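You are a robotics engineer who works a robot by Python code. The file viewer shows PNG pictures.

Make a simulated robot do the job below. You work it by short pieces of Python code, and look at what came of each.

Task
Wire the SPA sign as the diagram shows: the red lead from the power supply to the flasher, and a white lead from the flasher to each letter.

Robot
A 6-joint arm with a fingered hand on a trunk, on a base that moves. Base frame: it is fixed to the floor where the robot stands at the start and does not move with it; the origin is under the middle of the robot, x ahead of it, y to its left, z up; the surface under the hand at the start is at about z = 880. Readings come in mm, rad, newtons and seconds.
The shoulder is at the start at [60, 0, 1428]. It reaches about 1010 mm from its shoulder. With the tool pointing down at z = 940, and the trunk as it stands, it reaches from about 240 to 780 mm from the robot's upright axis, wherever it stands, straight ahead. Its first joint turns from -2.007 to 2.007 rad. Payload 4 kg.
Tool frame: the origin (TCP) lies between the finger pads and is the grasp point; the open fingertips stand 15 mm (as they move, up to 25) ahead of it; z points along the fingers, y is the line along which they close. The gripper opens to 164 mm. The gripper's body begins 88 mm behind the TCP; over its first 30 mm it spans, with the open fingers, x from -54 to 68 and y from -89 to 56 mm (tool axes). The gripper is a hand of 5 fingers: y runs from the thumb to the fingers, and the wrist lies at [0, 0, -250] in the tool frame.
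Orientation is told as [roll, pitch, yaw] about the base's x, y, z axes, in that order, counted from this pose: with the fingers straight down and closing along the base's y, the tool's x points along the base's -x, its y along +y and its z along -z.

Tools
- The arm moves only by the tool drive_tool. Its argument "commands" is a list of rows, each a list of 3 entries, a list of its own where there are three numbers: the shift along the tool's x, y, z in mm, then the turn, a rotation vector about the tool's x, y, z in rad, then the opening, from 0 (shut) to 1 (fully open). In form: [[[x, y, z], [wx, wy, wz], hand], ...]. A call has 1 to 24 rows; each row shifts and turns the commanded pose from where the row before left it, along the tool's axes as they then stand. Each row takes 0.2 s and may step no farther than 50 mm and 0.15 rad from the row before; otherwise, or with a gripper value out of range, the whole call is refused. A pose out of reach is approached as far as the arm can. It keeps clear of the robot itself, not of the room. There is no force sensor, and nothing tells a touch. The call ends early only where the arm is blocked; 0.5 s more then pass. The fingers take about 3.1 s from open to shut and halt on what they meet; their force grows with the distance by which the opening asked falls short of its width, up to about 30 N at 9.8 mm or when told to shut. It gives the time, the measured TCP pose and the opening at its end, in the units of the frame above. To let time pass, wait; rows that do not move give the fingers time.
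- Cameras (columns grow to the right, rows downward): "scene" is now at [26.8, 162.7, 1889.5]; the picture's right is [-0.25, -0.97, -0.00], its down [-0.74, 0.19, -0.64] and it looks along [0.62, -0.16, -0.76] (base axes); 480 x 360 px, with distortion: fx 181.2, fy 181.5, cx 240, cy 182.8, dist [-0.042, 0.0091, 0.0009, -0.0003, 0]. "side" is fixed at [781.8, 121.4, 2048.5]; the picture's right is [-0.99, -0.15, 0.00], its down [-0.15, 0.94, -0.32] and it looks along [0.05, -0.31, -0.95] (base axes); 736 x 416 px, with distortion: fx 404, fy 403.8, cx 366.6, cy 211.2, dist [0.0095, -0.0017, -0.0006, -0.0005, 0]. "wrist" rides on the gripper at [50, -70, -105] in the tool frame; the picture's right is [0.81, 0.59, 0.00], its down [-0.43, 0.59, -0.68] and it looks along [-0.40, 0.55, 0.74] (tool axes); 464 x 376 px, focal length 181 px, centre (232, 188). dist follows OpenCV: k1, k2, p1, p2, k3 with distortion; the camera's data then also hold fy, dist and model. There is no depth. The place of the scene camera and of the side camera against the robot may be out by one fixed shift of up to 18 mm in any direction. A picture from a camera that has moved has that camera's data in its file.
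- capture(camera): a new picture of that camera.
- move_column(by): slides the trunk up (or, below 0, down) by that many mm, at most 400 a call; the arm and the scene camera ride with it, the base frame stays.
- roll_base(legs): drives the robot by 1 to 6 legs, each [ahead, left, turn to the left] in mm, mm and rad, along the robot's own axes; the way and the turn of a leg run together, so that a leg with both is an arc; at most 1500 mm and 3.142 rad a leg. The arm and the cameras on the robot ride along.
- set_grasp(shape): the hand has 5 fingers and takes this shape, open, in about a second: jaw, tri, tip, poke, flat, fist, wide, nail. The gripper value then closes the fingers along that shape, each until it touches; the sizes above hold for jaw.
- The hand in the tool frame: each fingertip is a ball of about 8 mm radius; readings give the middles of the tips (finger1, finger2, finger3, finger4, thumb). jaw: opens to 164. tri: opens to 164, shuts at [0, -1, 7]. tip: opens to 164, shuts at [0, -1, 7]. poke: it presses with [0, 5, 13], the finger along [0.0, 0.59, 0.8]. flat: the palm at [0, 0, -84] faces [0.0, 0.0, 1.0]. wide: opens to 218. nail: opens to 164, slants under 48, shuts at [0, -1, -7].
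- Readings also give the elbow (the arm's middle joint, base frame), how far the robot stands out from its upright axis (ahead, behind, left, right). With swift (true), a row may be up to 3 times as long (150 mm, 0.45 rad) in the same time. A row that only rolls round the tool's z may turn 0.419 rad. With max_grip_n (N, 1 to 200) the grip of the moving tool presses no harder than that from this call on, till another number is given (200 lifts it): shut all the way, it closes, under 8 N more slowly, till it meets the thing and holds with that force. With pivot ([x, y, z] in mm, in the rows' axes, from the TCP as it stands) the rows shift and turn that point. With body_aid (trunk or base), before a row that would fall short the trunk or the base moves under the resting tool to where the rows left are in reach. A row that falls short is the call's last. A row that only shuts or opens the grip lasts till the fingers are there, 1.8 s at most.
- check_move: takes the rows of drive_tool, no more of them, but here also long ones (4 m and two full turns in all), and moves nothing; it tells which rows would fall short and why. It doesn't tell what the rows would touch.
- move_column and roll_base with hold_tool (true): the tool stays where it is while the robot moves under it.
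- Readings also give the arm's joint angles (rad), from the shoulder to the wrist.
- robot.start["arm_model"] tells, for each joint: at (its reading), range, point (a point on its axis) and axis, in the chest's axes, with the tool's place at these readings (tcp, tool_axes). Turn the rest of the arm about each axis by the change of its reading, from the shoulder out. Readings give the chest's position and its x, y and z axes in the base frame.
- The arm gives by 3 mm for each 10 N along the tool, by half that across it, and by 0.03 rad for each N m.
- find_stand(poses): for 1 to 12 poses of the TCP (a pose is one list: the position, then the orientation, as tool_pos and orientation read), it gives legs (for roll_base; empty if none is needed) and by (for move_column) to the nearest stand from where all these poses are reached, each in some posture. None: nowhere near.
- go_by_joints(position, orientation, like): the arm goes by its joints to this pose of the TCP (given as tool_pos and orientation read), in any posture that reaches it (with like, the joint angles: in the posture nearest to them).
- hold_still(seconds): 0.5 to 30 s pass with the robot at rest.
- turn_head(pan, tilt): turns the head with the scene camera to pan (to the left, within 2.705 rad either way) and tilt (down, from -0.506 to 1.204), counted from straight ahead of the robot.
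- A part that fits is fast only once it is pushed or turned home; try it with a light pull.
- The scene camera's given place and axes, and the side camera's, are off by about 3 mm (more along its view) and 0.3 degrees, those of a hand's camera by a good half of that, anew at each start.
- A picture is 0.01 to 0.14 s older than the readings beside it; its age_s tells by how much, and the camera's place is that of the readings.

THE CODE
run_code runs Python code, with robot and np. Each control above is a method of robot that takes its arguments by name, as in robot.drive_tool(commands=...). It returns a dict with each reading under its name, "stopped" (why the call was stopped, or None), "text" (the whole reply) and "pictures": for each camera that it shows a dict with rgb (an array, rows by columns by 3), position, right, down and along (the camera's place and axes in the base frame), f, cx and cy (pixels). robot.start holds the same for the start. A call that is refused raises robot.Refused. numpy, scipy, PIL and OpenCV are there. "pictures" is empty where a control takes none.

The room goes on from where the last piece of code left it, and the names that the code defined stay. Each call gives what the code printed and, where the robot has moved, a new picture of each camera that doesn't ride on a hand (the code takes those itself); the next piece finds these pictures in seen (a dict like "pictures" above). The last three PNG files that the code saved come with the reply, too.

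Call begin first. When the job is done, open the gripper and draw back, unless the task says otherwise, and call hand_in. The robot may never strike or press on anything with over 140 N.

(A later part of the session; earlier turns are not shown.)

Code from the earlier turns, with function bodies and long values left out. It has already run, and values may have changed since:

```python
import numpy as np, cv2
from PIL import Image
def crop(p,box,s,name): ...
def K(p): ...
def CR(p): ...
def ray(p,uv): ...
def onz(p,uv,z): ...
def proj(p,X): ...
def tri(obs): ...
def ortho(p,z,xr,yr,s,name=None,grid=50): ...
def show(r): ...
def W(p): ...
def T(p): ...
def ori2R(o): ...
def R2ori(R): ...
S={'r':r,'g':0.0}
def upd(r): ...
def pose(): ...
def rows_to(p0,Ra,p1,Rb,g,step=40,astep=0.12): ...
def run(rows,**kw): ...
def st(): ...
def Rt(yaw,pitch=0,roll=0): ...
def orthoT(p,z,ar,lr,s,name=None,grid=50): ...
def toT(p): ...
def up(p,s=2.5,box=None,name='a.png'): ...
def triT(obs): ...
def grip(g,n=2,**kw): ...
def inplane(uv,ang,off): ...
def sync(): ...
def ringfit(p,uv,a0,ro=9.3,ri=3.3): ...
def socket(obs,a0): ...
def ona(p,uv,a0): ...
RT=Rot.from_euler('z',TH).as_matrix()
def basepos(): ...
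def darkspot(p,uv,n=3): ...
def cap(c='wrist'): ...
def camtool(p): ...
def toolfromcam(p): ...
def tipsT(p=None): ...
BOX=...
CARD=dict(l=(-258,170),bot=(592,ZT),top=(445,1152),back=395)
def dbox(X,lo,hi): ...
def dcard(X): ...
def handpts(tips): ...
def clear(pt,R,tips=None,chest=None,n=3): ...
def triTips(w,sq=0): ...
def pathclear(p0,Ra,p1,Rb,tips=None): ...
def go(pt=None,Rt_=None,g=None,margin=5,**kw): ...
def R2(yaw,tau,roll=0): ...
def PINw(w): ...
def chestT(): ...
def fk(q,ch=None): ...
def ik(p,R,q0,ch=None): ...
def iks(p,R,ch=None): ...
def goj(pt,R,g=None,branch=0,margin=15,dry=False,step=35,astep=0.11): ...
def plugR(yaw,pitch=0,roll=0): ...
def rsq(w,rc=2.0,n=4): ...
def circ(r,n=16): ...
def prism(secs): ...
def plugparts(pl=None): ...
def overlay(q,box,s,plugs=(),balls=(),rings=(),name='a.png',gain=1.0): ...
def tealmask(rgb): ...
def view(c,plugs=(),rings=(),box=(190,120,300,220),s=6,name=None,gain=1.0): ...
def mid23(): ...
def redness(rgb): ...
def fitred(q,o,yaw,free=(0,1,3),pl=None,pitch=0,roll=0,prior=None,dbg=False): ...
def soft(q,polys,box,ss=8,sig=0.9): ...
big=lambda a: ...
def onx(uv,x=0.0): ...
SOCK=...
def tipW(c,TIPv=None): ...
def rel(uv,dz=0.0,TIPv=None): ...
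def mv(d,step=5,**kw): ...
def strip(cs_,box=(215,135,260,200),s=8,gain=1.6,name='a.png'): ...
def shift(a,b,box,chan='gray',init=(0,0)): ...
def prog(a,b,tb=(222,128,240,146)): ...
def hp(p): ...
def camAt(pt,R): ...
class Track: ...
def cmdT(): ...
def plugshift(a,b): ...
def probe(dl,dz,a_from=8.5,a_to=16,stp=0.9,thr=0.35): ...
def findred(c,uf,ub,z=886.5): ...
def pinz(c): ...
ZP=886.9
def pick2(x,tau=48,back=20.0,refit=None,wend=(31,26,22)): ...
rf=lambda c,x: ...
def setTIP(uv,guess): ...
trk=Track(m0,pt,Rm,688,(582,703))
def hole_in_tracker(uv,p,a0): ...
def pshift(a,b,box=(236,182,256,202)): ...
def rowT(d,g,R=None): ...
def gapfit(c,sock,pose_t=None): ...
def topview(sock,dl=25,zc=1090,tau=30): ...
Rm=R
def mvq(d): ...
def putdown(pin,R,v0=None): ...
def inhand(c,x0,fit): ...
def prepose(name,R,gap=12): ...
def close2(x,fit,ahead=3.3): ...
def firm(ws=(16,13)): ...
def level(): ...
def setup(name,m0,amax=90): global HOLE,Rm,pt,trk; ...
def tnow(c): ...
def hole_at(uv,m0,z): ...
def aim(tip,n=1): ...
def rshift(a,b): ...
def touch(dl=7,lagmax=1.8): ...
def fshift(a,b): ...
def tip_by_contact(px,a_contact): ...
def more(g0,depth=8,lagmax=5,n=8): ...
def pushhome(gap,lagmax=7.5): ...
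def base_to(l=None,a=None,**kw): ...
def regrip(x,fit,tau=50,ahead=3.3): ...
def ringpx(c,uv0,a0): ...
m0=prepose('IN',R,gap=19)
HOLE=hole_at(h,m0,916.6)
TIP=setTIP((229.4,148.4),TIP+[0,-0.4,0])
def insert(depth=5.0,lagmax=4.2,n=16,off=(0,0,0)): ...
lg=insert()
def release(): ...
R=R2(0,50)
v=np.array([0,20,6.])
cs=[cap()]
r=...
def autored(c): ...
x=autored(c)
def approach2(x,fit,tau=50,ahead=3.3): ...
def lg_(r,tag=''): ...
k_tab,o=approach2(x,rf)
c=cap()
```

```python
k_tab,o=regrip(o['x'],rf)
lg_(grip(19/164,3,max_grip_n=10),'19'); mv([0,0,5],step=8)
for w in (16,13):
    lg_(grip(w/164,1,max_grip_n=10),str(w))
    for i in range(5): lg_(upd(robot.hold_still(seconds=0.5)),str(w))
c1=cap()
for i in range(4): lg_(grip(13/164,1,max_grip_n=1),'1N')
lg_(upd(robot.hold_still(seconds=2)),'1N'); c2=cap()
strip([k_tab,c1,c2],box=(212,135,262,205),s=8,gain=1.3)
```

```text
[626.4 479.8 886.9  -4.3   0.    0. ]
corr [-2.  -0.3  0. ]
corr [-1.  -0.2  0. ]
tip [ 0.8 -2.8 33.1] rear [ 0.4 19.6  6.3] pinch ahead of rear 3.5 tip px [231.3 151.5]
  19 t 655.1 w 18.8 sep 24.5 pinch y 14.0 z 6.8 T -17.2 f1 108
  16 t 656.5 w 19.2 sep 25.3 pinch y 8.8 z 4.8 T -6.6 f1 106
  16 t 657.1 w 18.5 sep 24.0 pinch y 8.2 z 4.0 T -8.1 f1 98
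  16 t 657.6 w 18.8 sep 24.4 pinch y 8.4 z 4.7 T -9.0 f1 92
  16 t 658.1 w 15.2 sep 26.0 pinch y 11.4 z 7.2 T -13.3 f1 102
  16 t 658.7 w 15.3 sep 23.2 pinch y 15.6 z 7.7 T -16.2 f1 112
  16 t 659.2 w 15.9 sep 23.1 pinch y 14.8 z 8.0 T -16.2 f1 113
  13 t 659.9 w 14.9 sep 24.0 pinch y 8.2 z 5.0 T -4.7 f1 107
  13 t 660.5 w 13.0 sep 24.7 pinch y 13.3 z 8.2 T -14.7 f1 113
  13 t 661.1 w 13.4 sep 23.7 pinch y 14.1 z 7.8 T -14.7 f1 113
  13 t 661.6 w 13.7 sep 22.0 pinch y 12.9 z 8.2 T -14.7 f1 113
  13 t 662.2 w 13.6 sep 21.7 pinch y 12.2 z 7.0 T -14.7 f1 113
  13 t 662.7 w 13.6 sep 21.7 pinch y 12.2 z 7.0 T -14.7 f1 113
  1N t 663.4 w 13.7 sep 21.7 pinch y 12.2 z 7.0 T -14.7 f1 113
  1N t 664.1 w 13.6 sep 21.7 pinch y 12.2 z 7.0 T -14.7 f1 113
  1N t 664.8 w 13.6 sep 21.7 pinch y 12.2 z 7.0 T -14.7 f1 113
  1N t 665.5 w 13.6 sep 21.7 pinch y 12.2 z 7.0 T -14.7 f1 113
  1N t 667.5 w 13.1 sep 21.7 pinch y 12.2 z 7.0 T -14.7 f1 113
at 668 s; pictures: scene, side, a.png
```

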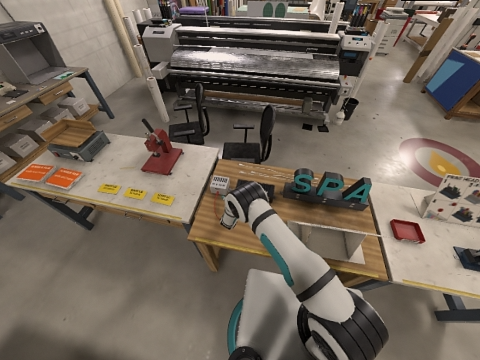

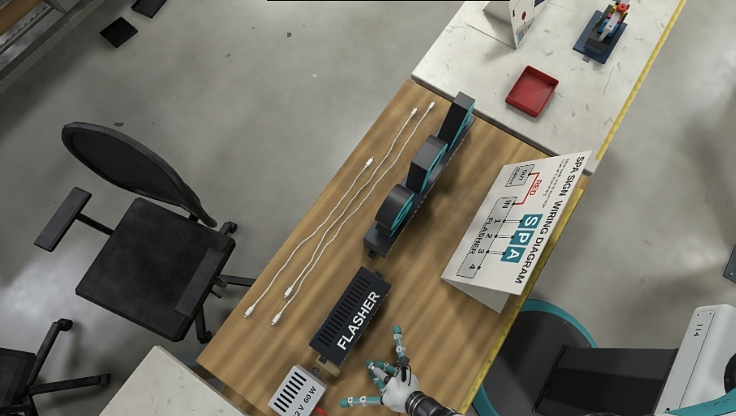

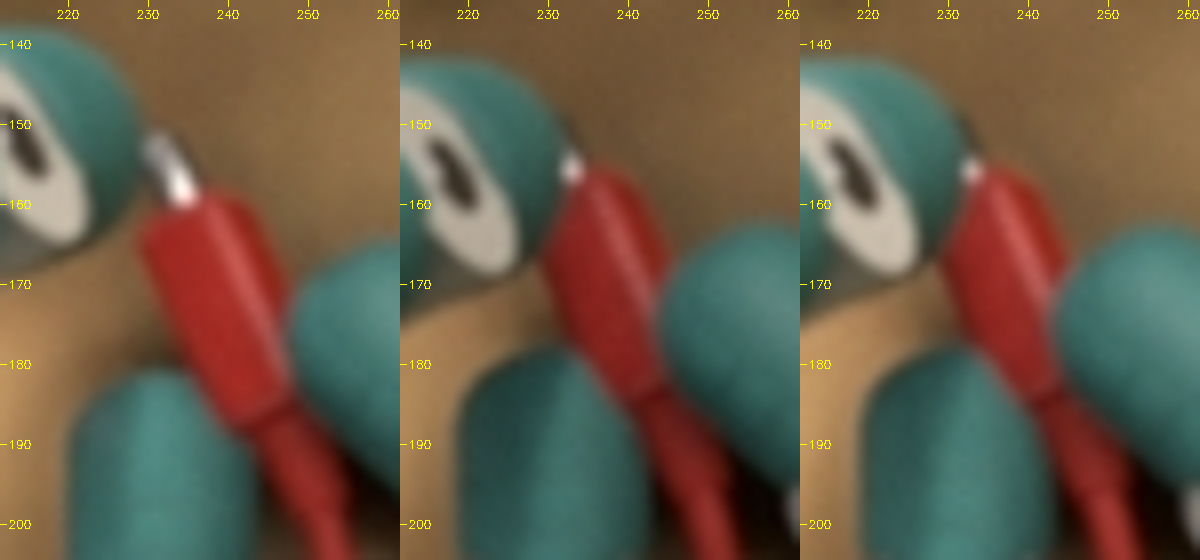

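```python
for i in range(5): lg_(grip(8/164,1,max_grip_n=1),'8@1N')
lg_(upd(robot.hold_still(seconds=2)),'8@1N'); c1=cap()
for i in range(3): lg_(grip(0,1,max_grip_n=2),'0@2N')
lg_(upd(robot.hold_still(seconds=2)),'0@2N'); c2=cap()
lg_(run([rowT([0,0,3],30/164)],max_grip_n=10),'30')
for i in range(3): lg_(grip(30/164,1),'30')
c3=cap()
strip([c1,c2,c3],box=(212,135,262,205),s=8,gain=1.3)
```

```text
8@1N t 668.4 w 14.2 sep 25.0 pinch y 12.3 z 7.3 T -13.5 f1 111
  8@1N t 668.8 w 14.1 sep 24.5 pinch y 11.8 z 7.8 T -13.5 f1 107
  8@1N t 669.1 w 14.1 sep 24.5 pinch y 11.8 z 7.8 T -13.5 f1 108
  8@1N t 669.4 w 14.1 sep 24.5 pinch y 11.8 z 7.8 T -13.5 f1 108
  8@1N t 669.7 w 14.1 sep 24.5 pinch y 11.8 z 7.8 T -13.5 f1 108
  8@1N t 671.7 w 14.1 sep 24.5 pinch y 11.8 z 7.8 T -13.5 f1 108
  0@2N t 676.9 w 13.2 sep 24.4 pinch y 11.7 z 7.0 T -13.5 f1 106
  0@2N t 677.2 w 13.2 sep 24.4 pinch y 11.7 z 7.0 T -13.5 f1 106
  0@2N t 677.5 w 13.2 sep 24.4 pinch y 11.7 z 7.0 T -13.5 f1 106
  0@2N t 679.6 w 13.2 sep 24.4 pinch y 11.7 z 7.0 T -13.5 f1 106
  30 t 680.4 w 27.4 sep 26.6 pinch y 16.6 z 6.8 T -20.4 f1 111
  30 t 680.8 w 31.5 sep 27.6 pinch y 19.6 z 7.2 T -23.1 f1 111
  30 t 681.1 w 30.8 sep 28.3 pinch y 19.0 z 6.2 T -23.1 f1 111
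  30 t 681.4 w 30.5 sep 28.3 pinch y 19.0 z 6.2 T -23.1 f1 111
at 681 s; pictures: scene, side, a.png
```

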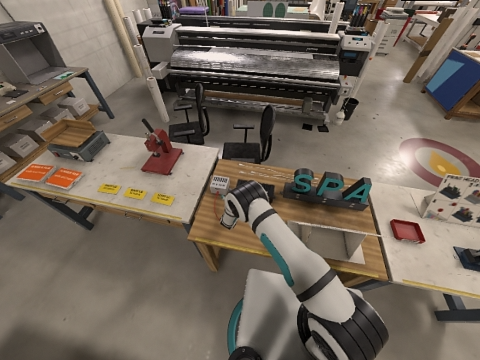

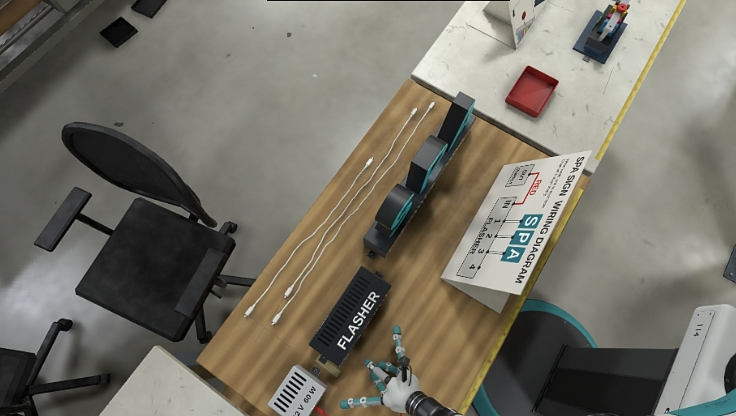

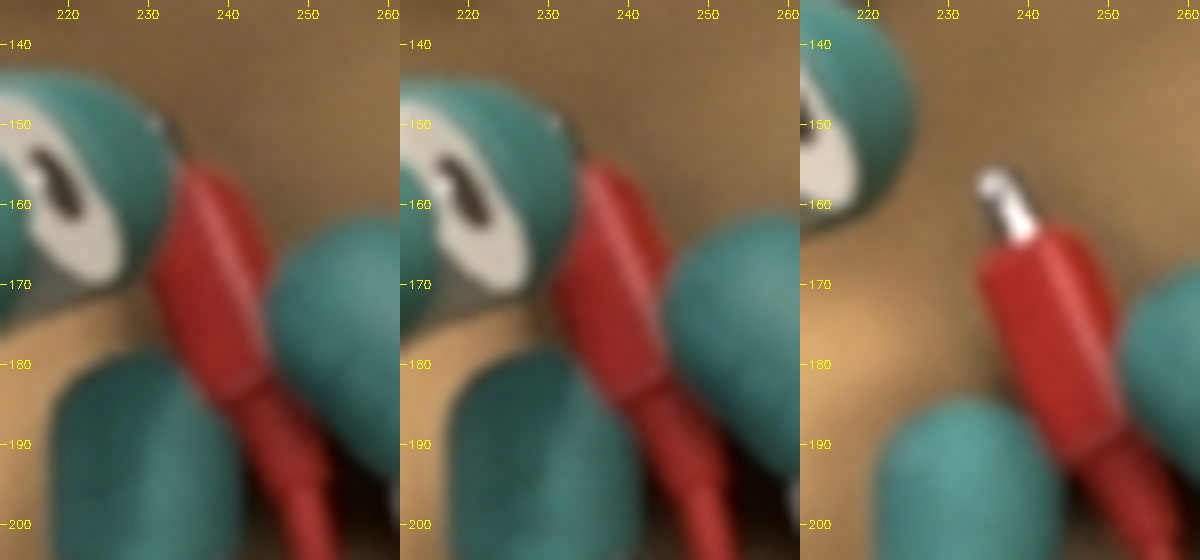

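```python
def firm():
    grip(19/164,3,max_grip_n=10); mv([0,0,6],step=8)
    for w in (16,13):
        grip(w/164,1,max_grip_n=10)
        for i in range(8):
            r=upd(robot.hold_still(seconds=1.0)); f=np.array(r['fingertips'])
            if i>=1 and f[0,0]>109.5 and f[3,0]<-109 and abs(r['gripper_width']-w)<1.2: break
        lg_(r,str(w))
    lg_(upd(robot.hold_still(seconds=2.0)),'end')
def finishgrip(o,fit):
    firm(); ls=level(); oo=inhand(ls[3],o['x'],fit); mv([0,0,12],step=6); upd(robot.hold_still(seconds=1)); air=cap()
    ims=[view(k_tab,[(o['x'][:3],plugR(*o['x'][3:]))],box=(220,140,260,202),s=13,gain=1.2),view(ls[3],[(oo['x'][:3],plugR(*oo['x'][3:]))],box=(220,140,260,202),s=13,gain=1.2),view(air,box=(220,140,260,202),s=13,gain=1.2)]
    Image.fromarray(np.hstack(ims)).save('b.png'); return ls,oo,air
k_tab,o=regrip(o['x'],rf); ls,oo,air=finishgrip(o,rf)
```

```text
[622.3 479.3 886.9  -4.8   0.    0. ]
corr [ 0.  -0.8  0. ]
corr [ 0.  -0.6  0. ]
tip [ 1.2 -4.2 33.2] rear [ 0.6 18.3  6.4] pinch ahead of rear 2.7 tip px [230.7 150.1]
  16 t 696.3 w 16.4 sep 24.3 pinch y 13.6 z 7.8 T -15.6 f1 113
  13 t 699.1 w 12.4 sep 24.1 pinch y 14.0 z 8.5 T -14.0 f1 112
  end t 701.2 w 13.0 sep 22.6 pinch y 12.1 z 7.5 T -14.0 f1 113
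[604.3 481.6 892.6] [112.9, -36.1, -11.4]
[604.3 482.  890.5] [112.9, -36.1, -11.4]
[603.5 482.1 889. ] [112.9, -36.1, -11.4]
[604.5 481.4 889.7] [112.9, -36.1, -11.4]
tip [ 1.3 -6.8 33.6] rear [-0.  15.7  6.8] pinch ahead of rear 3.0 tip px [229.  147.7]
at 706 s; pictures: scene, side, b.png
```

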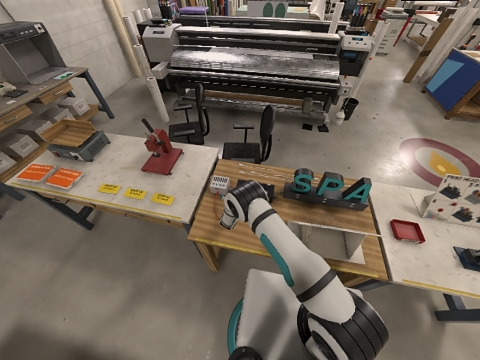

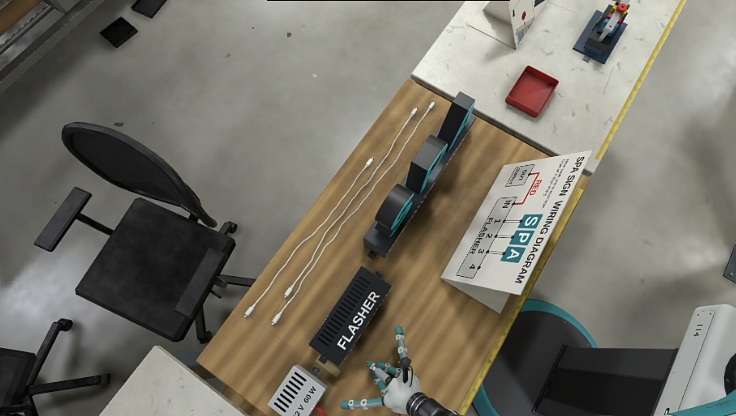

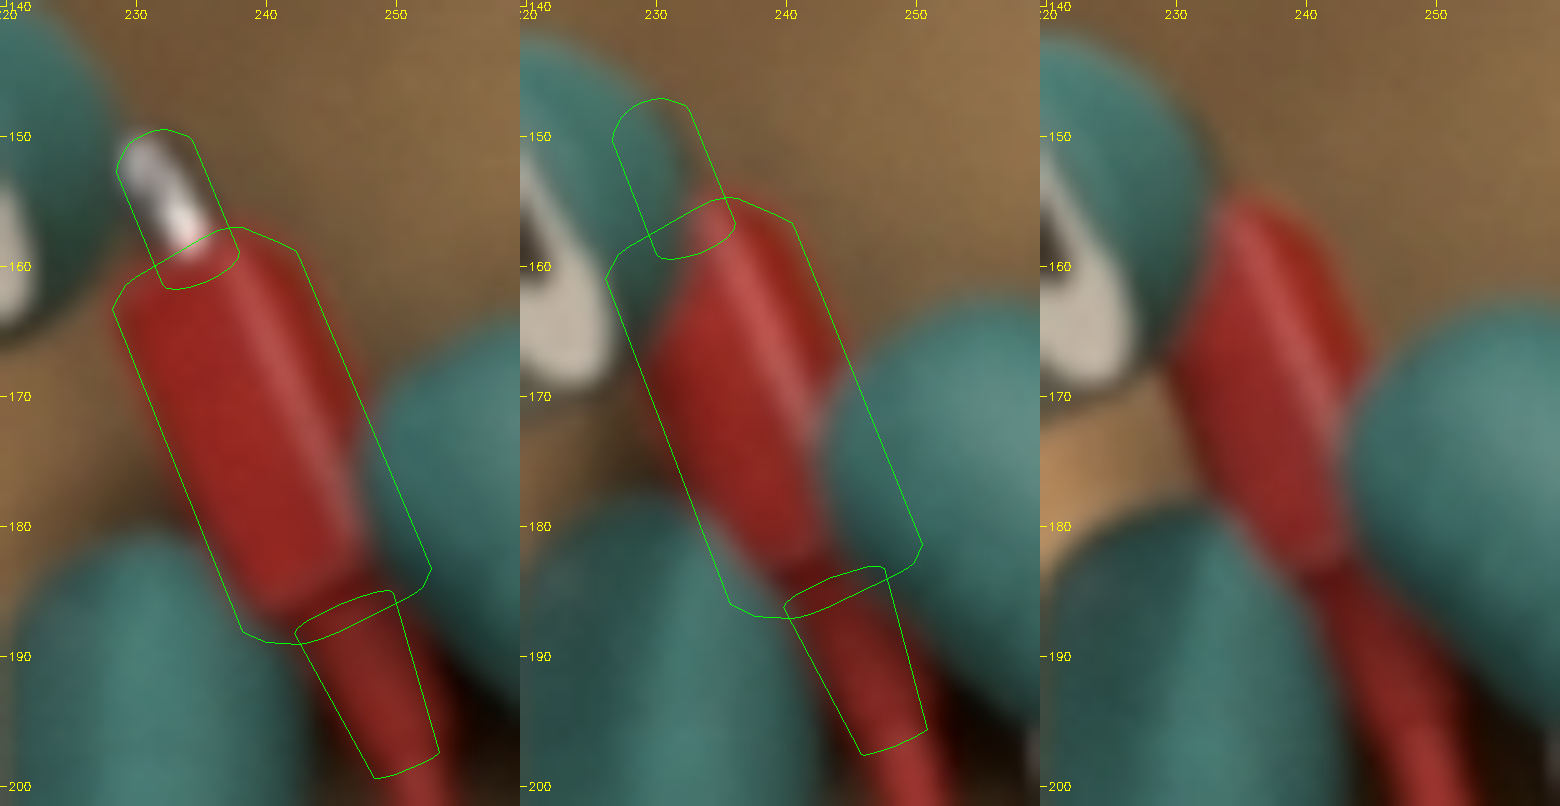

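```python
def doinsert(name,px,guess,air,tau=53,yaw=2,amax=90,off=(0,0.4,0.5),depth=9.2,lagmax=6.0):
    global TIP,HOLE,m0,lg
    TIP=setTIP(px,np.array(guess,float)); R=R2(yaw,tau); m0=prepose(name,R,gap=19); setup(name,m0,amax)
    h=ringpx(m0,proj(toT(m0),SOCK[name]),SOCK[name][0]); HOLE=hole_at(h,m0,916.6); sh=rshift(air,m0); print(np.round(h,1),np.round(HOLE,1),'plug shift',sh)
    assert np.abs(sh).max()<1.6 and np.abs(HOLE-SOCK[name]).max()<3
    TIP=setTIP(np.array(px)+sh,TIP+[0,0.8*sh[1],0]); print('TIP',np.round(TIP,1))
    lg=insert(depth=depth,lagmax=lagmax,n=22,off=off)
    strip([lg[0],lg[len(lg)//2]]+lg[-2:],box=(215,128,258,195),s=9,gain=1.6)
doinsert('IN',(229.1,147.8),(1.1,-6.2,34.2),air,tau=52)
```

```text
[(4.1, 'flasher', 'Ttip'), (14.5, 'supply', 'f4tip'), (29.1, 'table', 'f2tip')]
[666.4 496.6 915.6] [[112.9, -36.1, -11.4], [11.0, 10.9, 6.9], [-10.5, 11.2, 7.0], [-111.7, -36.5, -11.3], [-0.4, -14.0, 6.9]]
hole px [218.8 129.2]
hole px [221.1 128.6] at z [686.6 497.5 916.6] on plane [686.8 497.6 916.3] tip [666.9 497.2 915.9] n 11435
[220.1 128.5] [687.3 498.4 916.6] plug shift [-0.45 -0.4 ]
TIP [ 0.9 -6.8 34.3]
start [-3.77  1.2   0.6 ]
[-2.2   1.41  0.15] lag -0.6 [-0.3 -0.2] 112.9
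[-2.38  1.25  0.03] lag 0.5 [-0.49 -0.4 ] 112.9
[-0.78  1.45  0.32] lag -0.1 [-0.36 -0.77] 112.9
[-0.08  1.32 -0.39] lag 0.2 [-0.31 -1.01] 112.9
[0.92 0.04 0.02] lag 0.2 [-0.5  -1.36] 112.9
[ 1.32  0.4  -0.39] lag 0.8 [-0.39 -1.22] 112.9
[1.59 0.19 0.08] lag 1.6 [-0.52 -1.29] 112.9
[ 2.22  0.52 -0.54] lag 1.9 [-0.3  -0.93] 112.9
[ 2.6   0.17 -0.93] lag 2.6 [-0.2  -0.65] 112.9
[ 3.77  0.21 -0.51] lag 2.4 [-0.27 -0.61] 112.9
[ 4.36  0.43 -0.92] lag 2.8 [-0.06 -0.28] 112.9
[ 5.05  0.26 -0.85] lag 3.1 [0.07 0.07] 112.9
[ 5.12  0.27 -0.78] lag 4.0 [0.03 0.06] 112.9
[ 5.85  0.28 -0.68] lag 4.3 [0.09 0.21] 112.9
[ 6.3   0.23 -0.55] lag 4.9 [0.16 0.38] 112.9
[ 9.1   0.46 -0.93] lag 3.1 [0.1  0.16] 112.9
[ 9.52  0.49 -0.71] lag 3.6 [ 0.1  -0.03] 112.9
at 718 s; pictures: scene, side, a.png
```

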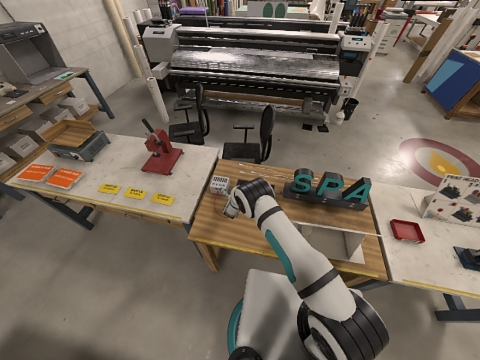

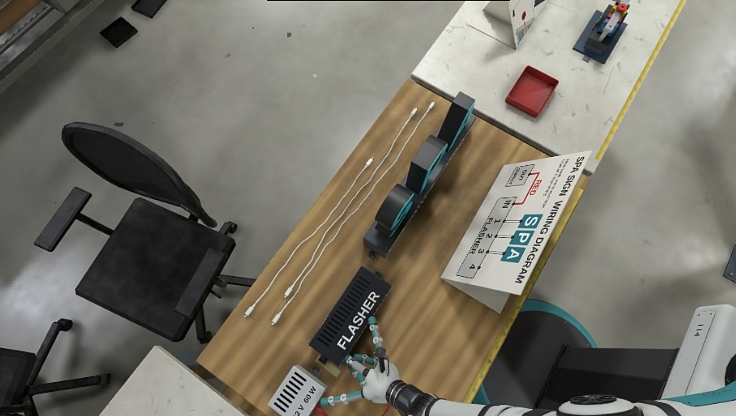

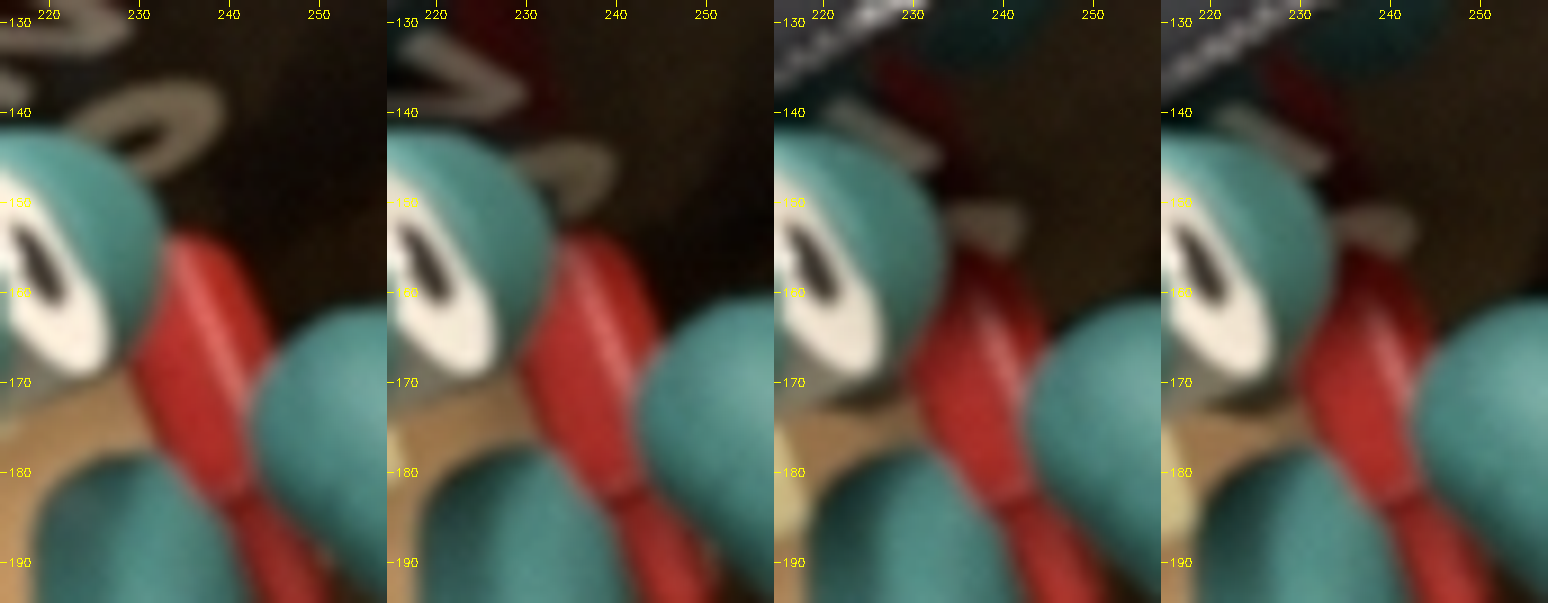

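```python
def state(tag):
    c=cap(); t=trk(c,T(toolfromcam(c)[0])); f=c['tips']
    print(tag,'pinch',np.round(t+Rm@(f[1]+f[2])/2-HOLE,1),'lag',np.round(cmdT()[0]+S['off']-t,1),'sep %.1f y %.1f T %.1f f1 %.0f'%(f[1,0]-f[2,0],f[1:3,1].mean(),f[4,1],f[0,0])); return c
def release():
    log=[]; mvq([-max(S['lag']-2.0,0),0,0]); log.append(state('unload'))
    grip(8/164,2,max_grip_n=1); upd(robot.hold_still(seconds=0.6)); log.append(state('1N'))
    f=log[-1]['tips']
    if f[1,0]-f[2,0]<23.3: print('NOT RELAXED'); return log
    run([rowT([-2,0,4],32/164),rowT([-4,0,3],32/164),rowT([-3,0,1],32/164),rowT([0,0,0],32/164)],max_grip_n=10); upd(robot.hold_still(seconds=1.5)); log.append(state('open'))
    mvq([-3,0,8]); mvq([-5,0,8]); log.append(cap())
    return log
rl=release()
strip(rl,box=(215,130,260,200),s=8,gain=1.6)
n1=rl[-1]; print(gapfit(n1,HOLE,(tnow(n1),Rm)),HOLE)
```

```text
unload pinch [-22.6   0.1   2.8] lag [2.  0.2 0.8] sep 22.0 y 10.6 T -14.3 f1 113
1N pinch [-21.9   1.1   2. ] lag [ 1.2 -0.5  0.5] sep 24.6 y 11.5 T -13.4 f1 108
open pinch [-34.8   1.    3.9] lag [-0.3 -0.2  1.1] sep 28.0 y 19.1 T -23.7 f1 112
(array([685.1, 497.8, 916.6,  -0.9,   0. ,   0. ]), 12.6) [687.28794407 498.39561111 916.6       ]
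at 729 s; pictures: scene, side, a.png
```

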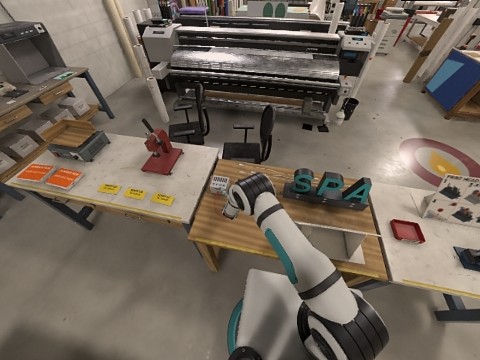

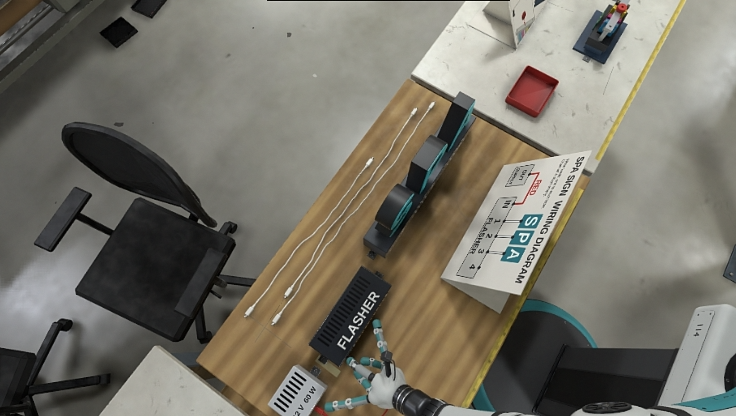

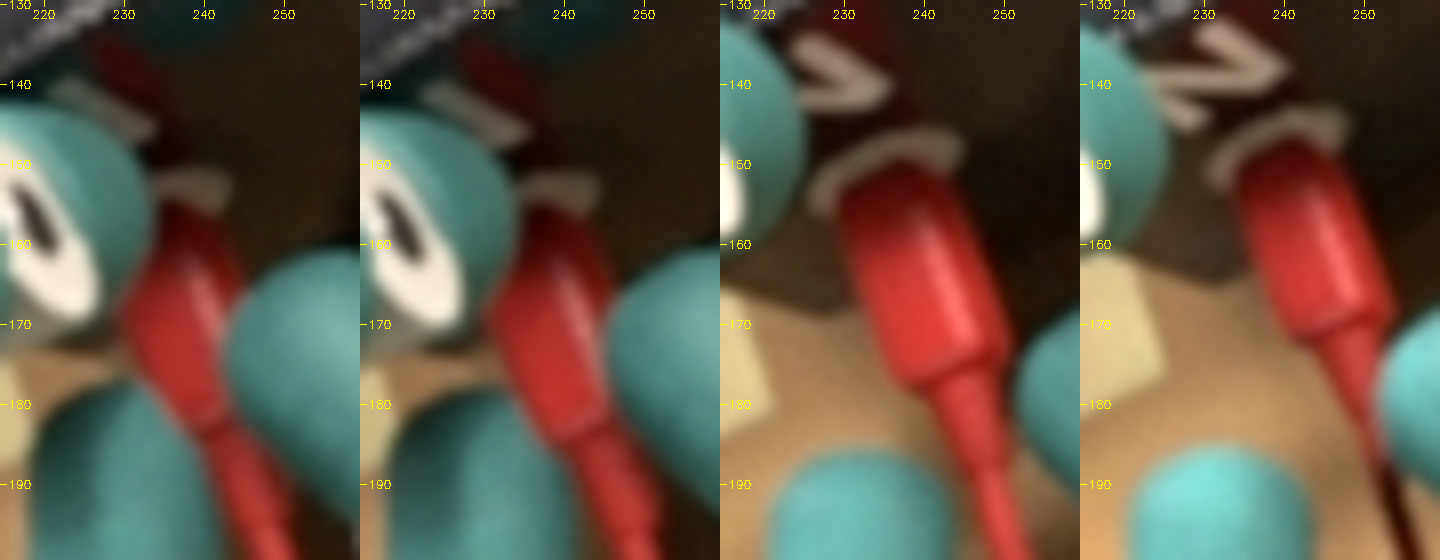

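```python
def pushhome(gap=1.0,lagmax=6.5):
    rear=HOLE[0]-gap-25; base=np.array([rear-10.0,HOLE[1],HOLE[2]]); off=S['off']
    for w,db in ((32,-2),(23,0),(16,0)):
        p,_=cmdT(); d=base+[db,0,0]-Rm@PINw(w)-off-p; n=int(np.linalg.norm(d)//8)+1; run([rowT(d/n,w/164) for _ in range(n)],max_grip_n=10); r=grip(w/164,2)
    c=cap(); t=tnow(c); S['off']=t-cmdT()[0]; log=[c]
    v=np.array([0,12.8,6.4]); e=HOLE-(t+Rm@v); print('pinch',np.round(-e,1),r['fingertips']); mvq([1.5,e[1]*0.7,e[2]*0.7+0.8])
    for i in range(14):
        r=mvq([1.8,0,0]); c=cap(); log.append(c); t=trk(c,T(toolfromcam(c)[0])); lag=(cmdT()[0]+S['off']-t)[0]; d=t+Rm@v-HOLE
        print(np.round(d,1),'lag %.1f'%lag,c['tips'][[1,2],0],c['tips'][0][0])
        if lag>lagmax or d[0]>-27.5 or r['stopped']: break
    mvq([-max(lag-2.5,0),0,0]); grip(8/164,2,max_grip_n=1); upd(robot.hold_still(seconds=0.5)); state('1N')
    run([rowT([-1,0,2],28/164),rowT([-2,0,2],28/164),rowT([0,0,0],28/164)],max_grip_n=10); upd(robot.hold_still(seconds=2)); state('open')
    mvq([-3,0,8]); mvq([-5,0,10]); log.append(cap())
    return log
l3=pushhome()
strip([l3[0],l3[-2],l3[-1]],box=(205,130,260,200),s=7,gain=1.6,name='b.png')
def look_down(name,zc=1090):
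    p,Rv=topview(SOCK[name],zc=zc); mv([-5,0,25],step=10); go(p,Rv,60/164); grip(60/164,2); v=cap()
    uv=proj(toT(v),SOCK[name]); b=(int(uv[0])-25,int(uv[1])-15,int(uv[0])+30,int(uv[1])+40)
    up(dict(rgb=np.clip(v['rgb']*1.6,0,255).astype('u1')),12,b,'a.png'); return v
v3=look_down('IN')
```

```text
pinch [-35.8   0.8   0.2] [[110.7, -36.0, -10.3], [9.6, 14.7, 7.2], [-9.9, 14.0, 6.8], [-110.3, -34.2, -7.9], [0.1, -16.1, 7.0]]
[-33.9  -0.7   0.5] lag 1.4 [ 10.  -10.7] 113.0
[-32.4  -0.4  -0.1] lag 1.6 [ 10.3 -10.6] 113.0
[-32.2  -0.8  -0.1] lag 3.2 [10.3 -9.6] 113.0
[-31.4  -0.7  -0.4] lag 4.2 [  8.6 -10.8] 113.0
[-30.   -0.3   0.1] lag 4.7 [ 10.4 -10.8] 113.0
[-29.7  -0.3  -0.4] lag 6.2 [ 10.2 -10.8] 113.0
[-29.2  -0.   -0.8] lag 7.5 [ 10.2 -10.2] 113.0
1N pinch [-29.3  -0.4  -1.1] lag [2.9 0.7 1. ] sep 20.5 y 13.3 T -14.0 f1 111
open pinch [-31.5  -0.7  -0.3] lag [-0.7  1.   0.8] sep 25.5 y 17.8 T -21.7 f1 112
at 753 s; pictures: scene, side, b.png, a.png
```

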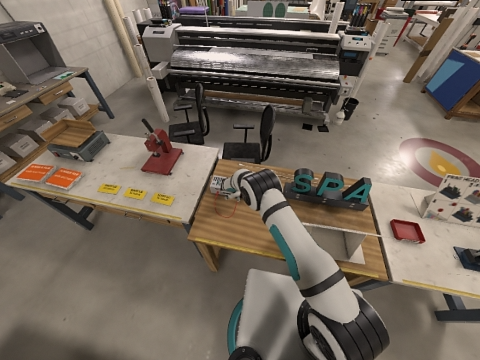

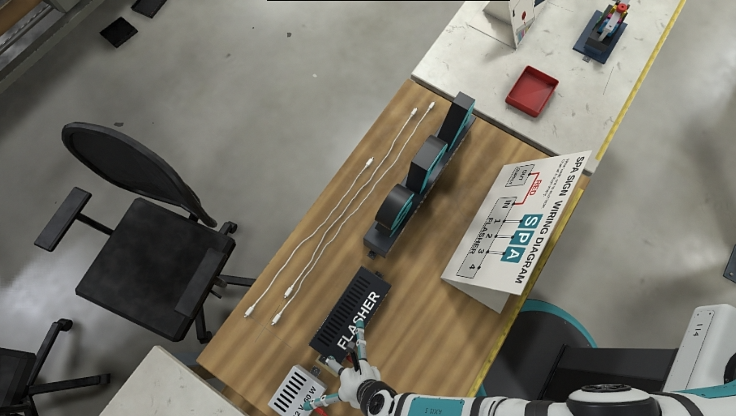

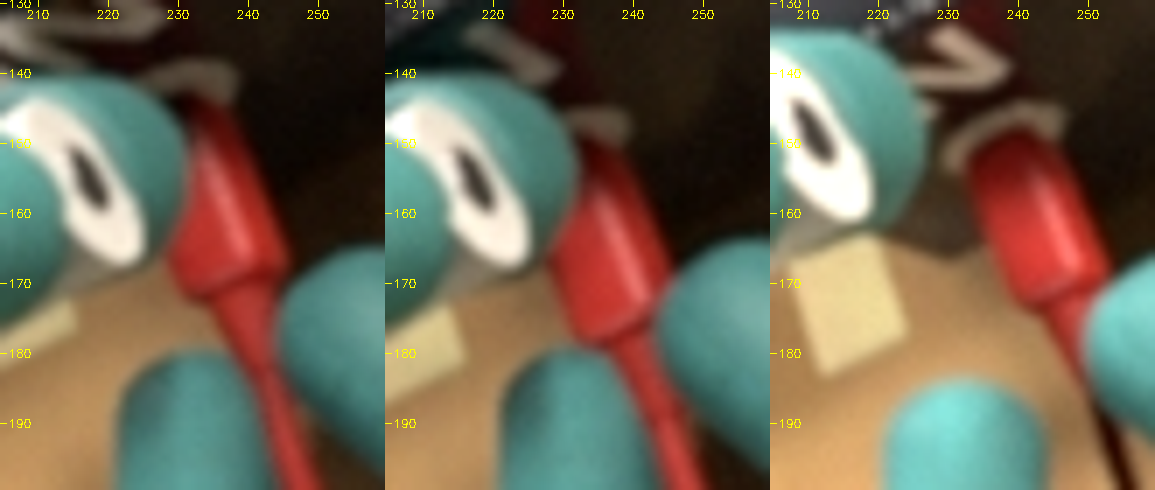

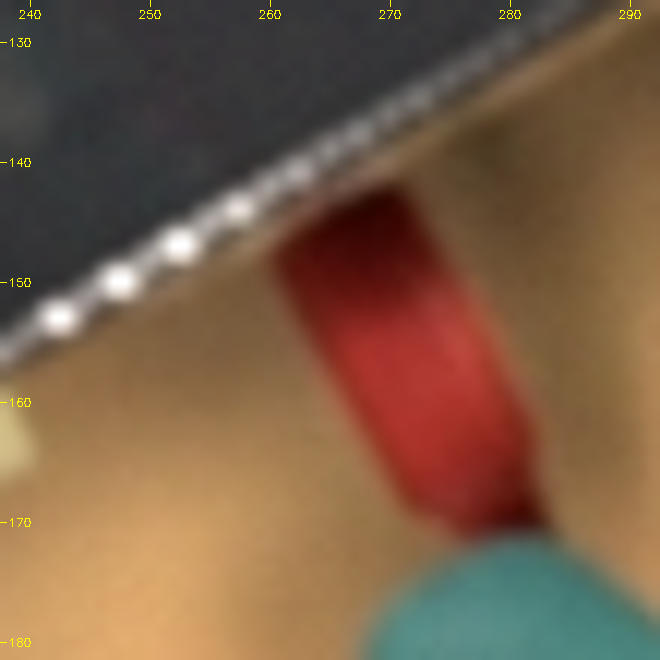

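```python
R=R2(0,50)
go(np.array([620,400,1100.]),R,38/164)
go(np.array([700,330,1330.]),R); st()
sd2=cap('side'); q=toT(sd2); p,Rm=cmdT()
im=up(sd2,4,(300,220,560,416),None)
to=lambda uv:tuple(((uv+0.5-np.array([300,220]))*4).astype(int))
offs=np.array([3,-4,0.])
for z,r_ in((-110,56),(-150,45),(-190,42),(-220,44),(-250,52)):
    X=p+R@[0,0,z]+offs; u=proj(q,X); rr=r_*404/((X-q['position'])@q['along'])*4
    cv2.circle(im,to(u),int(rr),(255,0,0),1); cv2.circle(im,to(u),3,(255,0,0),-1); print(z,'mm per shown px',((X-q['position'])@q['along'])/404/4)
Image.fromarray(im).save('a.png')
sc=cap('scene'); up(sc,5,(200,120,360,260),'b.png')
orthoT(sd2,886,(820,1040),(-400,700),1.3,'c.png');
```

```text
t 757.0 TCP(table) [ 698.6  329.9 1330. ] rpy(table,deg) [-49.9   0.1  90. ] w 38.2 q [-0.398, 0.377, 0.0, 1.955, -1.642, 0.305, -1.229]
-110 mm per shown px 0.3940023760976659
-150 mm per shown px 0.3756003957442044
-190 mm per shown px 0.3571984153907431
-220 mm per shown px 0.343396930125647
-250 mm per shown px 0.32959544486055087
at 757 s; pictures: scene, side, a.png, b.png, c.png
```

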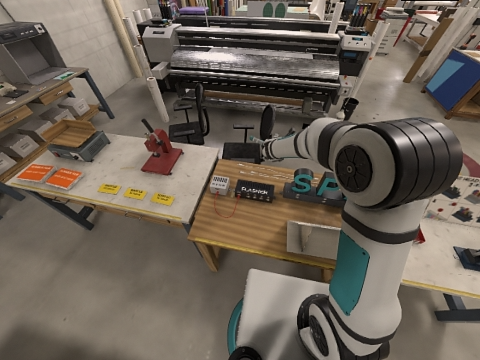

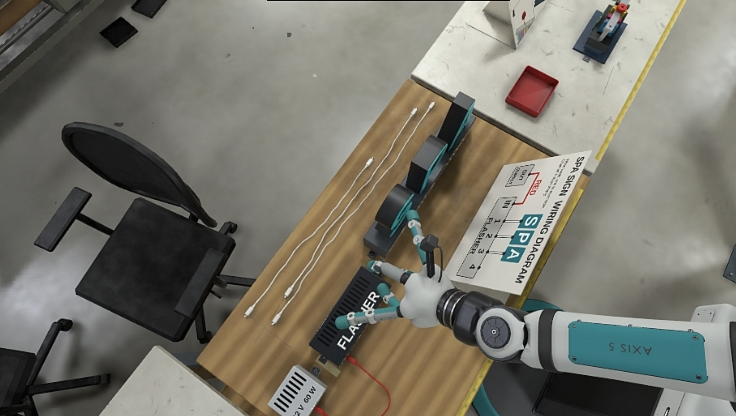

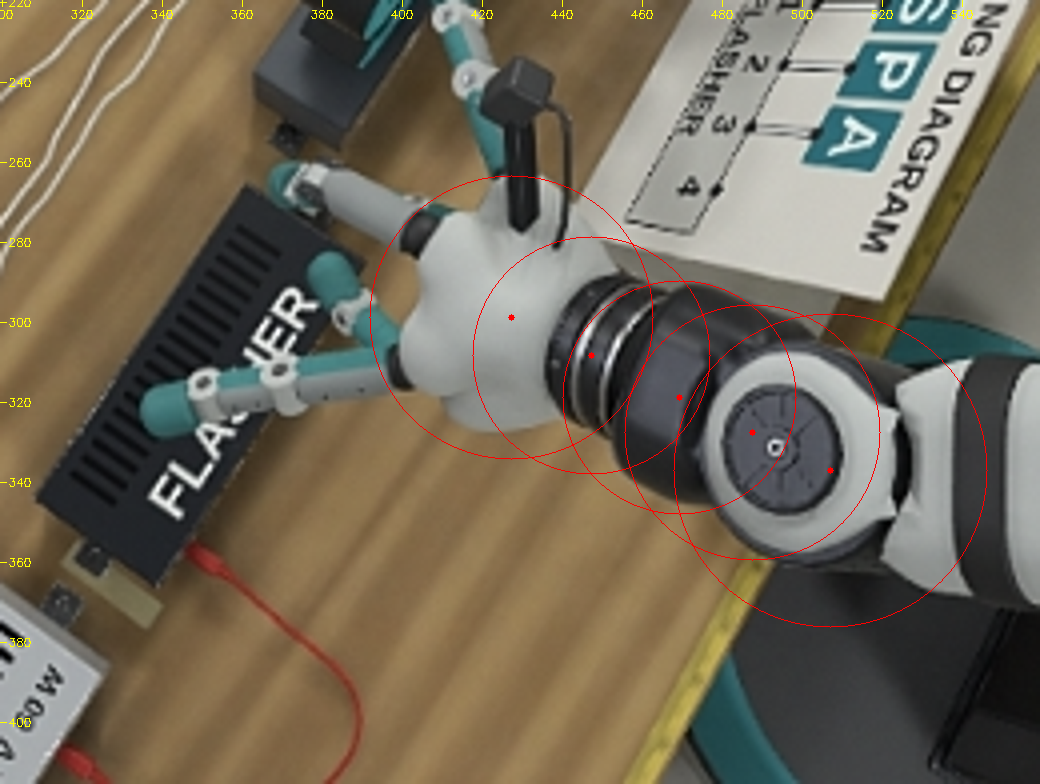

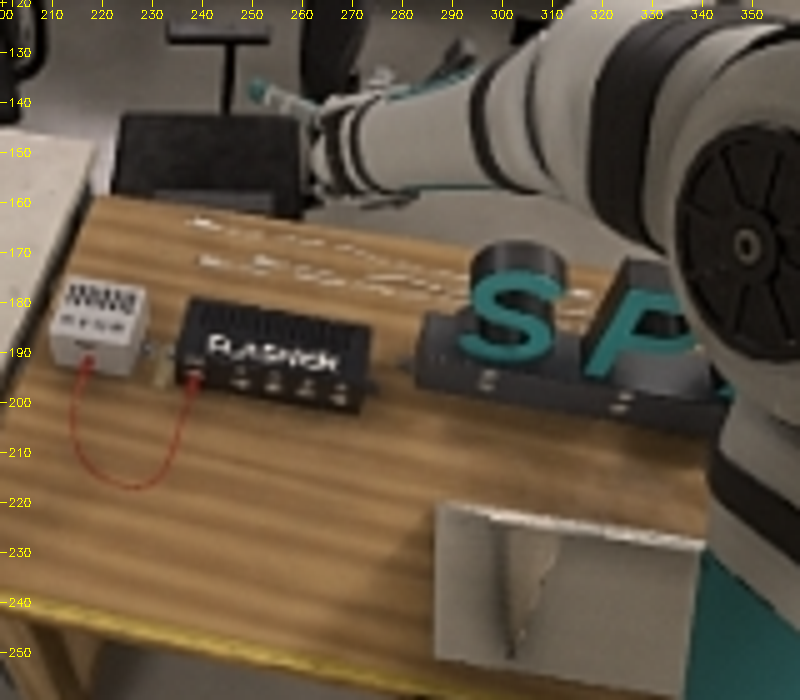

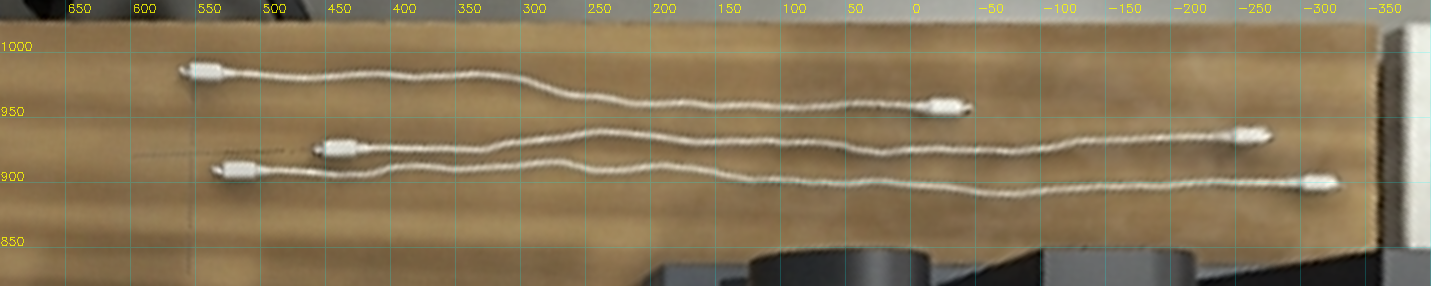

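```python
import inspect
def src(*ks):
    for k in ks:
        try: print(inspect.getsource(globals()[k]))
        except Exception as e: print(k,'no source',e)
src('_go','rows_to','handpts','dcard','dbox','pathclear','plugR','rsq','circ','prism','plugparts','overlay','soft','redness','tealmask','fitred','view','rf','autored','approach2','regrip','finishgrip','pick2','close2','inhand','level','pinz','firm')
print(BOX); print(CARD)
```

```text
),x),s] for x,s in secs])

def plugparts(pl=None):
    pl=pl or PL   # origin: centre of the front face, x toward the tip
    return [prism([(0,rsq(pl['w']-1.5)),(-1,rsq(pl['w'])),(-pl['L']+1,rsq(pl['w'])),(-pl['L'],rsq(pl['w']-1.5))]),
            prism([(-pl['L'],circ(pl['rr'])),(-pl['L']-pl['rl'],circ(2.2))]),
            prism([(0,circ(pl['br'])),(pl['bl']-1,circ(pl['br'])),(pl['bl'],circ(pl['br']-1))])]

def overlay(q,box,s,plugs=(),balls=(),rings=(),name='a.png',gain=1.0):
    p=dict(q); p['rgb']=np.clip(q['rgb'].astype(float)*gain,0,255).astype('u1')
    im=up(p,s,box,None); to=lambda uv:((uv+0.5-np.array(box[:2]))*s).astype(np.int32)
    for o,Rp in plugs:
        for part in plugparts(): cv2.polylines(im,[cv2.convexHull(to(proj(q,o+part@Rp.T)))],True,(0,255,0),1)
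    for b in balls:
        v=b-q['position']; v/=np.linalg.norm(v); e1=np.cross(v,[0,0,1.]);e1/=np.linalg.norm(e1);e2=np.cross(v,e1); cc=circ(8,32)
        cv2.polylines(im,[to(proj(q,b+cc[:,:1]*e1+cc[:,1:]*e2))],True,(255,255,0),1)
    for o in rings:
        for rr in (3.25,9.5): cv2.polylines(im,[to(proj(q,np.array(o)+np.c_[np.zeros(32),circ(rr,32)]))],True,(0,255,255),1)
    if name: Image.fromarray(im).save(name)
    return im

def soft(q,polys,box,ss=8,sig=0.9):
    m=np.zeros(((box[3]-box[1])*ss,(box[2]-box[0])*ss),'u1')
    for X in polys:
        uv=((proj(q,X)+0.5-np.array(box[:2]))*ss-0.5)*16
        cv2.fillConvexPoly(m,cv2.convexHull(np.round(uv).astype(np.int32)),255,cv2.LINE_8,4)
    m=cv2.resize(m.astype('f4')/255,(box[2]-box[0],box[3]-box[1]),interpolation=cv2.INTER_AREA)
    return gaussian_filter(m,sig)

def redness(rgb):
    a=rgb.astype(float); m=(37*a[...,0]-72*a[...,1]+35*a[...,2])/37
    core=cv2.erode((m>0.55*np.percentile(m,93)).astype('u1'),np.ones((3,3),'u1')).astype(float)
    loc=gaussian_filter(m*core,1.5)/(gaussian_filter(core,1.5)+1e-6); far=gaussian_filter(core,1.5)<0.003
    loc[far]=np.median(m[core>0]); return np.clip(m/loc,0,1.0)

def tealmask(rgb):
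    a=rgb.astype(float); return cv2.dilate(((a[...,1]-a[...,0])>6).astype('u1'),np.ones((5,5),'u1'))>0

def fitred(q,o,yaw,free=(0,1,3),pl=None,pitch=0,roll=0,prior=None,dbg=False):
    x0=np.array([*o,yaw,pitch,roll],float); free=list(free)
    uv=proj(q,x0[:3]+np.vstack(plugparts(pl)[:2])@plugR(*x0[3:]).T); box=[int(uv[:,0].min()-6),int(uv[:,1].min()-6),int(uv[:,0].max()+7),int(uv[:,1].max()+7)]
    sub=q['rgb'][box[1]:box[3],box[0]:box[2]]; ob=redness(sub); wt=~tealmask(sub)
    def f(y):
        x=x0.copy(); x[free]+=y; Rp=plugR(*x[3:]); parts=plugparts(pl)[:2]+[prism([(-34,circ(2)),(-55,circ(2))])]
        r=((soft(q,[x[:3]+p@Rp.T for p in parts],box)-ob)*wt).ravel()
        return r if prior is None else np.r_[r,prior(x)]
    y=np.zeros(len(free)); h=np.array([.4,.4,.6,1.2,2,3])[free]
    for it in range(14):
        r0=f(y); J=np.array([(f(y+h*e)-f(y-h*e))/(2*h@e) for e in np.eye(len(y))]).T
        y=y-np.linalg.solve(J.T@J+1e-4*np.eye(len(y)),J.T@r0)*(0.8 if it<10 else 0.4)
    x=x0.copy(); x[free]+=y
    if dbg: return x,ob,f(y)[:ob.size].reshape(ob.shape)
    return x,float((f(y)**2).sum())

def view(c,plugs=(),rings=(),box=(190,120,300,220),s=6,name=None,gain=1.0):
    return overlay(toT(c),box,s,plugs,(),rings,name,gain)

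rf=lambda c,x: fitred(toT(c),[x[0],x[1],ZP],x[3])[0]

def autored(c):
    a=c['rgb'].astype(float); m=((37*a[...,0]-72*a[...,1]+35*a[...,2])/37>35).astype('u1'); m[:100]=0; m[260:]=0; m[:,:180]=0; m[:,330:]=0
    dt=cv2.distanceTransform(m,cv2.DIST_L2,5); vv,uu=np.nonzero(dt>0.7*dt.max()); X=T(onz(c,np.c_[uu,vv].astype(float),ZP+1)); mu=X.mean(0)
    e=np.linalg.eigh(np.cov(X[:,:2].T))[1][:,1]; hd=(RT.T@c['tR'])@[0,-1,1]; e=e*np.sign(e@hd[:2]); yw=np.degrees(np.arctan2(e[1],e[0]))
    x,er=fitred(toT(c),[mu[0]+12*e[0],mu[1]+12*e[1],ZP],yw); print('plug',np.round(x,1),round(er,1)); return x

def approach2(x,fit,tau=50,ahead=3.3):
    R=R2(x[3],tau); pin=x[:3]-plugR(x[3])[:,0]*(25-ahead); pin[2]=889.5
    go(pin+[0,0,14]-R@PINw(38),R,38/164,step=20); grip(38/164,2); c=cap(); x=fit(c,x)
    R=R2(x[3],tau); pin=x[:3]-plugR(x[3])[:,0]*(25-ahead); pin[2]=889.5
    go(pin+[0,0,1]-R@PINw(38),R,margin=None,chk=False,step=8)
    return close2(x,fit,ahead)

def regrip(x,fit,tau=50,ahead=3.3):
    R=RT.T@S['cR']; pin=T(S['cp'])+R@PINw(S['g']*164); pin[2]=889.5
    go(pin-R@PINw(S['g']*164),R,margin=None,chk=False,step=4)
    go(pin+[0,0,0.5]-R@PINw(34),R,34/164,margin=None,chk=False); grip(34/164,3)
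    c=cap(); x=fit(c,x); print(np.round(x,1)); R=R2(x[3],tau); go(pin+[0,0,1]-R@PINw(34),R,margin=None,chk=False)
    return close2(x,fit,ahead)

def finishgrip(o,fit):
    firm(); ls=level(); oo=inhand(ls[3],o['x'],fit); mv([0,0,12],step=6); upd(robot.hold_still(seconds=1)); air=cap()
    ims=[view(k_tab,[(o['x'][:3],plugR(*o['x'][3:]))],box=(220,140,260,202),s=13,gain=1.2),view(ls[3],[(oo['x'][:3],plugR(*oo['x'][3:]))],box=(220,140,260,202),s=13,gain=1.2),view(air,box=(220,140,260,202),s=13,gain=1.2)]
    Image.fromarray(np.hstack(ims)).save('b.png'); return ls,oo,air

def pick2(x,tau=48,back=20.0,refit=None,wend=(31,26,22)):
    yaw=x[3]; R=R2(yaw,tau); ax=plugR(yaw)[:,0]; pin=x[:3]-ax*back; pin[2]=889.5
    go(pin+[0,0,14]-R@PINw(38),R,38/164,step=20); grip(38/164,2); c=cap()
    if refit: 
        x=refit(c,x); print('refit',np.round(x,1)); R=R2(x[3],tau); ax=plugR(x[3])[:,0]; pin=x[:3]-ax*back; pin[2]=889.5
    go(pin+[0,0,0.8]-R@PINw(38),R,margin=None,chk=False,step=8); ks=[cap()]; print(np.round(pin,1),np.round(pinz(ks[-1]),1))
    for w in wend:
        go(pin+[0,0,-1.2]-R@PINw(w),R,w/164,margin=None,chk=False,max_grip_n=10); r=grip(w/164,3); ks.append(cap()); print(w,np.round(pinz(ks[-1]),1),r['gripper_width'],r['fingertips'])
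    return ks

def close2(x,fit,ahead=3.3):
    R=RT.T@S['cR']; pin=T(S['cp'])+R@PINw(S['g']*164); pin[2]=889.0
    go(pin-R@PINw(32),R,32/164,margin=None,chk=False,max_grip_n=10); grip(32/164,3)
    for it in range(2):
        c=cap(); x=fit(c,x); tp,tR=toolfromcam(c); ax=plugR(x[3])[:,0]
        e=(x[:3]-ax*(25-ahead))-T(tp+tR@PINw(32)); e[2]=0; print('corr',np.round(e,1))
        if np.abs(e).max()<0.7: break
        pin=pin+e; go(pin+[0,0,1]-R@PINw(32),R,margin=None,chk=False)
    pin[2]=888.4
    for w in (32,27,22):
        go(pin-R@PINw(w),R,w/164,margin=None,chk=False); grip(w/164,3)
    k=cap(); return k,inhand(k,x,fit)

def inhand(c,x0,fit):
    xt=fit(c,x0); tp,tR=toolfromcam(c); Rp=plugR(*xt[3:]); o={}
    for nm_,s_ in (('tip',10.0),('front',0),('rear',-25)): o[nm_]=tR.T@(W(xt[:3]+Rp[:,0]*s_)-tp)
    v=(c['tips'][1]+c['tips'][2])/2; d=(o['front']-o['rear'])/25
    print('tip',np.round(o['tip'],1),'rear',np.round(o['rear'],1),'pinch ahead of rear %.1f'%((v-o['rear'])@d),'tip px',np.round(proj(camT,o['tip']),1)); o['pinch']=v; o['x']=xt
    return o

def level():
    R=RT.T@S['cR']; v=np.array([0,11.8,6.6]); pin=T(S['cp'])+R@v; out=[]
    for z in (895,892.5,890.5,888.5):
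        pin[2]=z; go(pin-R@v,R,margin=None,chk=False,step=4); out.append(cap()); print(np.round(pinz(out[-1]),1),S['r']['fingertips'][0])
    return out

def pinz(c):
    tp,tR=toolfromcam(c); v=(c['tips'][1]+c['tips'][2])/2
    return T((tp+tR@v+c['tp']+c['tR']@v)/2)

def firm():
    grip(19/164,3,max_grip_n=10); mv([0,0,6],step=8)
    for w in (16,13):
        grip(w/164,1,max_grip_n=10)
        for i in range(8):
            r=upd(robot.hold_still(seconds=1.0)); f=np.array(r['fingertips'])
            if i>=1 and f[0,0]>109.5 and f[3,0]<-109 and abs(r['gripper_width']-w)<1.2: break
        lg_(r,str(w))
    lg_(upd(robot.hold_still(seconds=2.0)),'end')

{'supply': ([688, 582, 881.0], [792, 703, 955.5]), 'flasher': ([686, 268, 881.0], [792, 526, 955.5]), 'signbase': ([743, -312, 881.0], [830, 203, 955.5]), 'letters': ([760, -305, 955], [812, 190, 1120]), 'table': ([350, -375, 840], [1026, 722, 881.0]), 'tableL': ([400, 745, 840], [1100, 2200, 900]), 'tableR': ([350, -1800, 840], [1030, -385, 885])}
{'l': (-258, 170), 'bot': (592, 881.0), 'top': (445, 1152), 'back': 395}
at 757 s; pictures: none, as the robot has not moved
```

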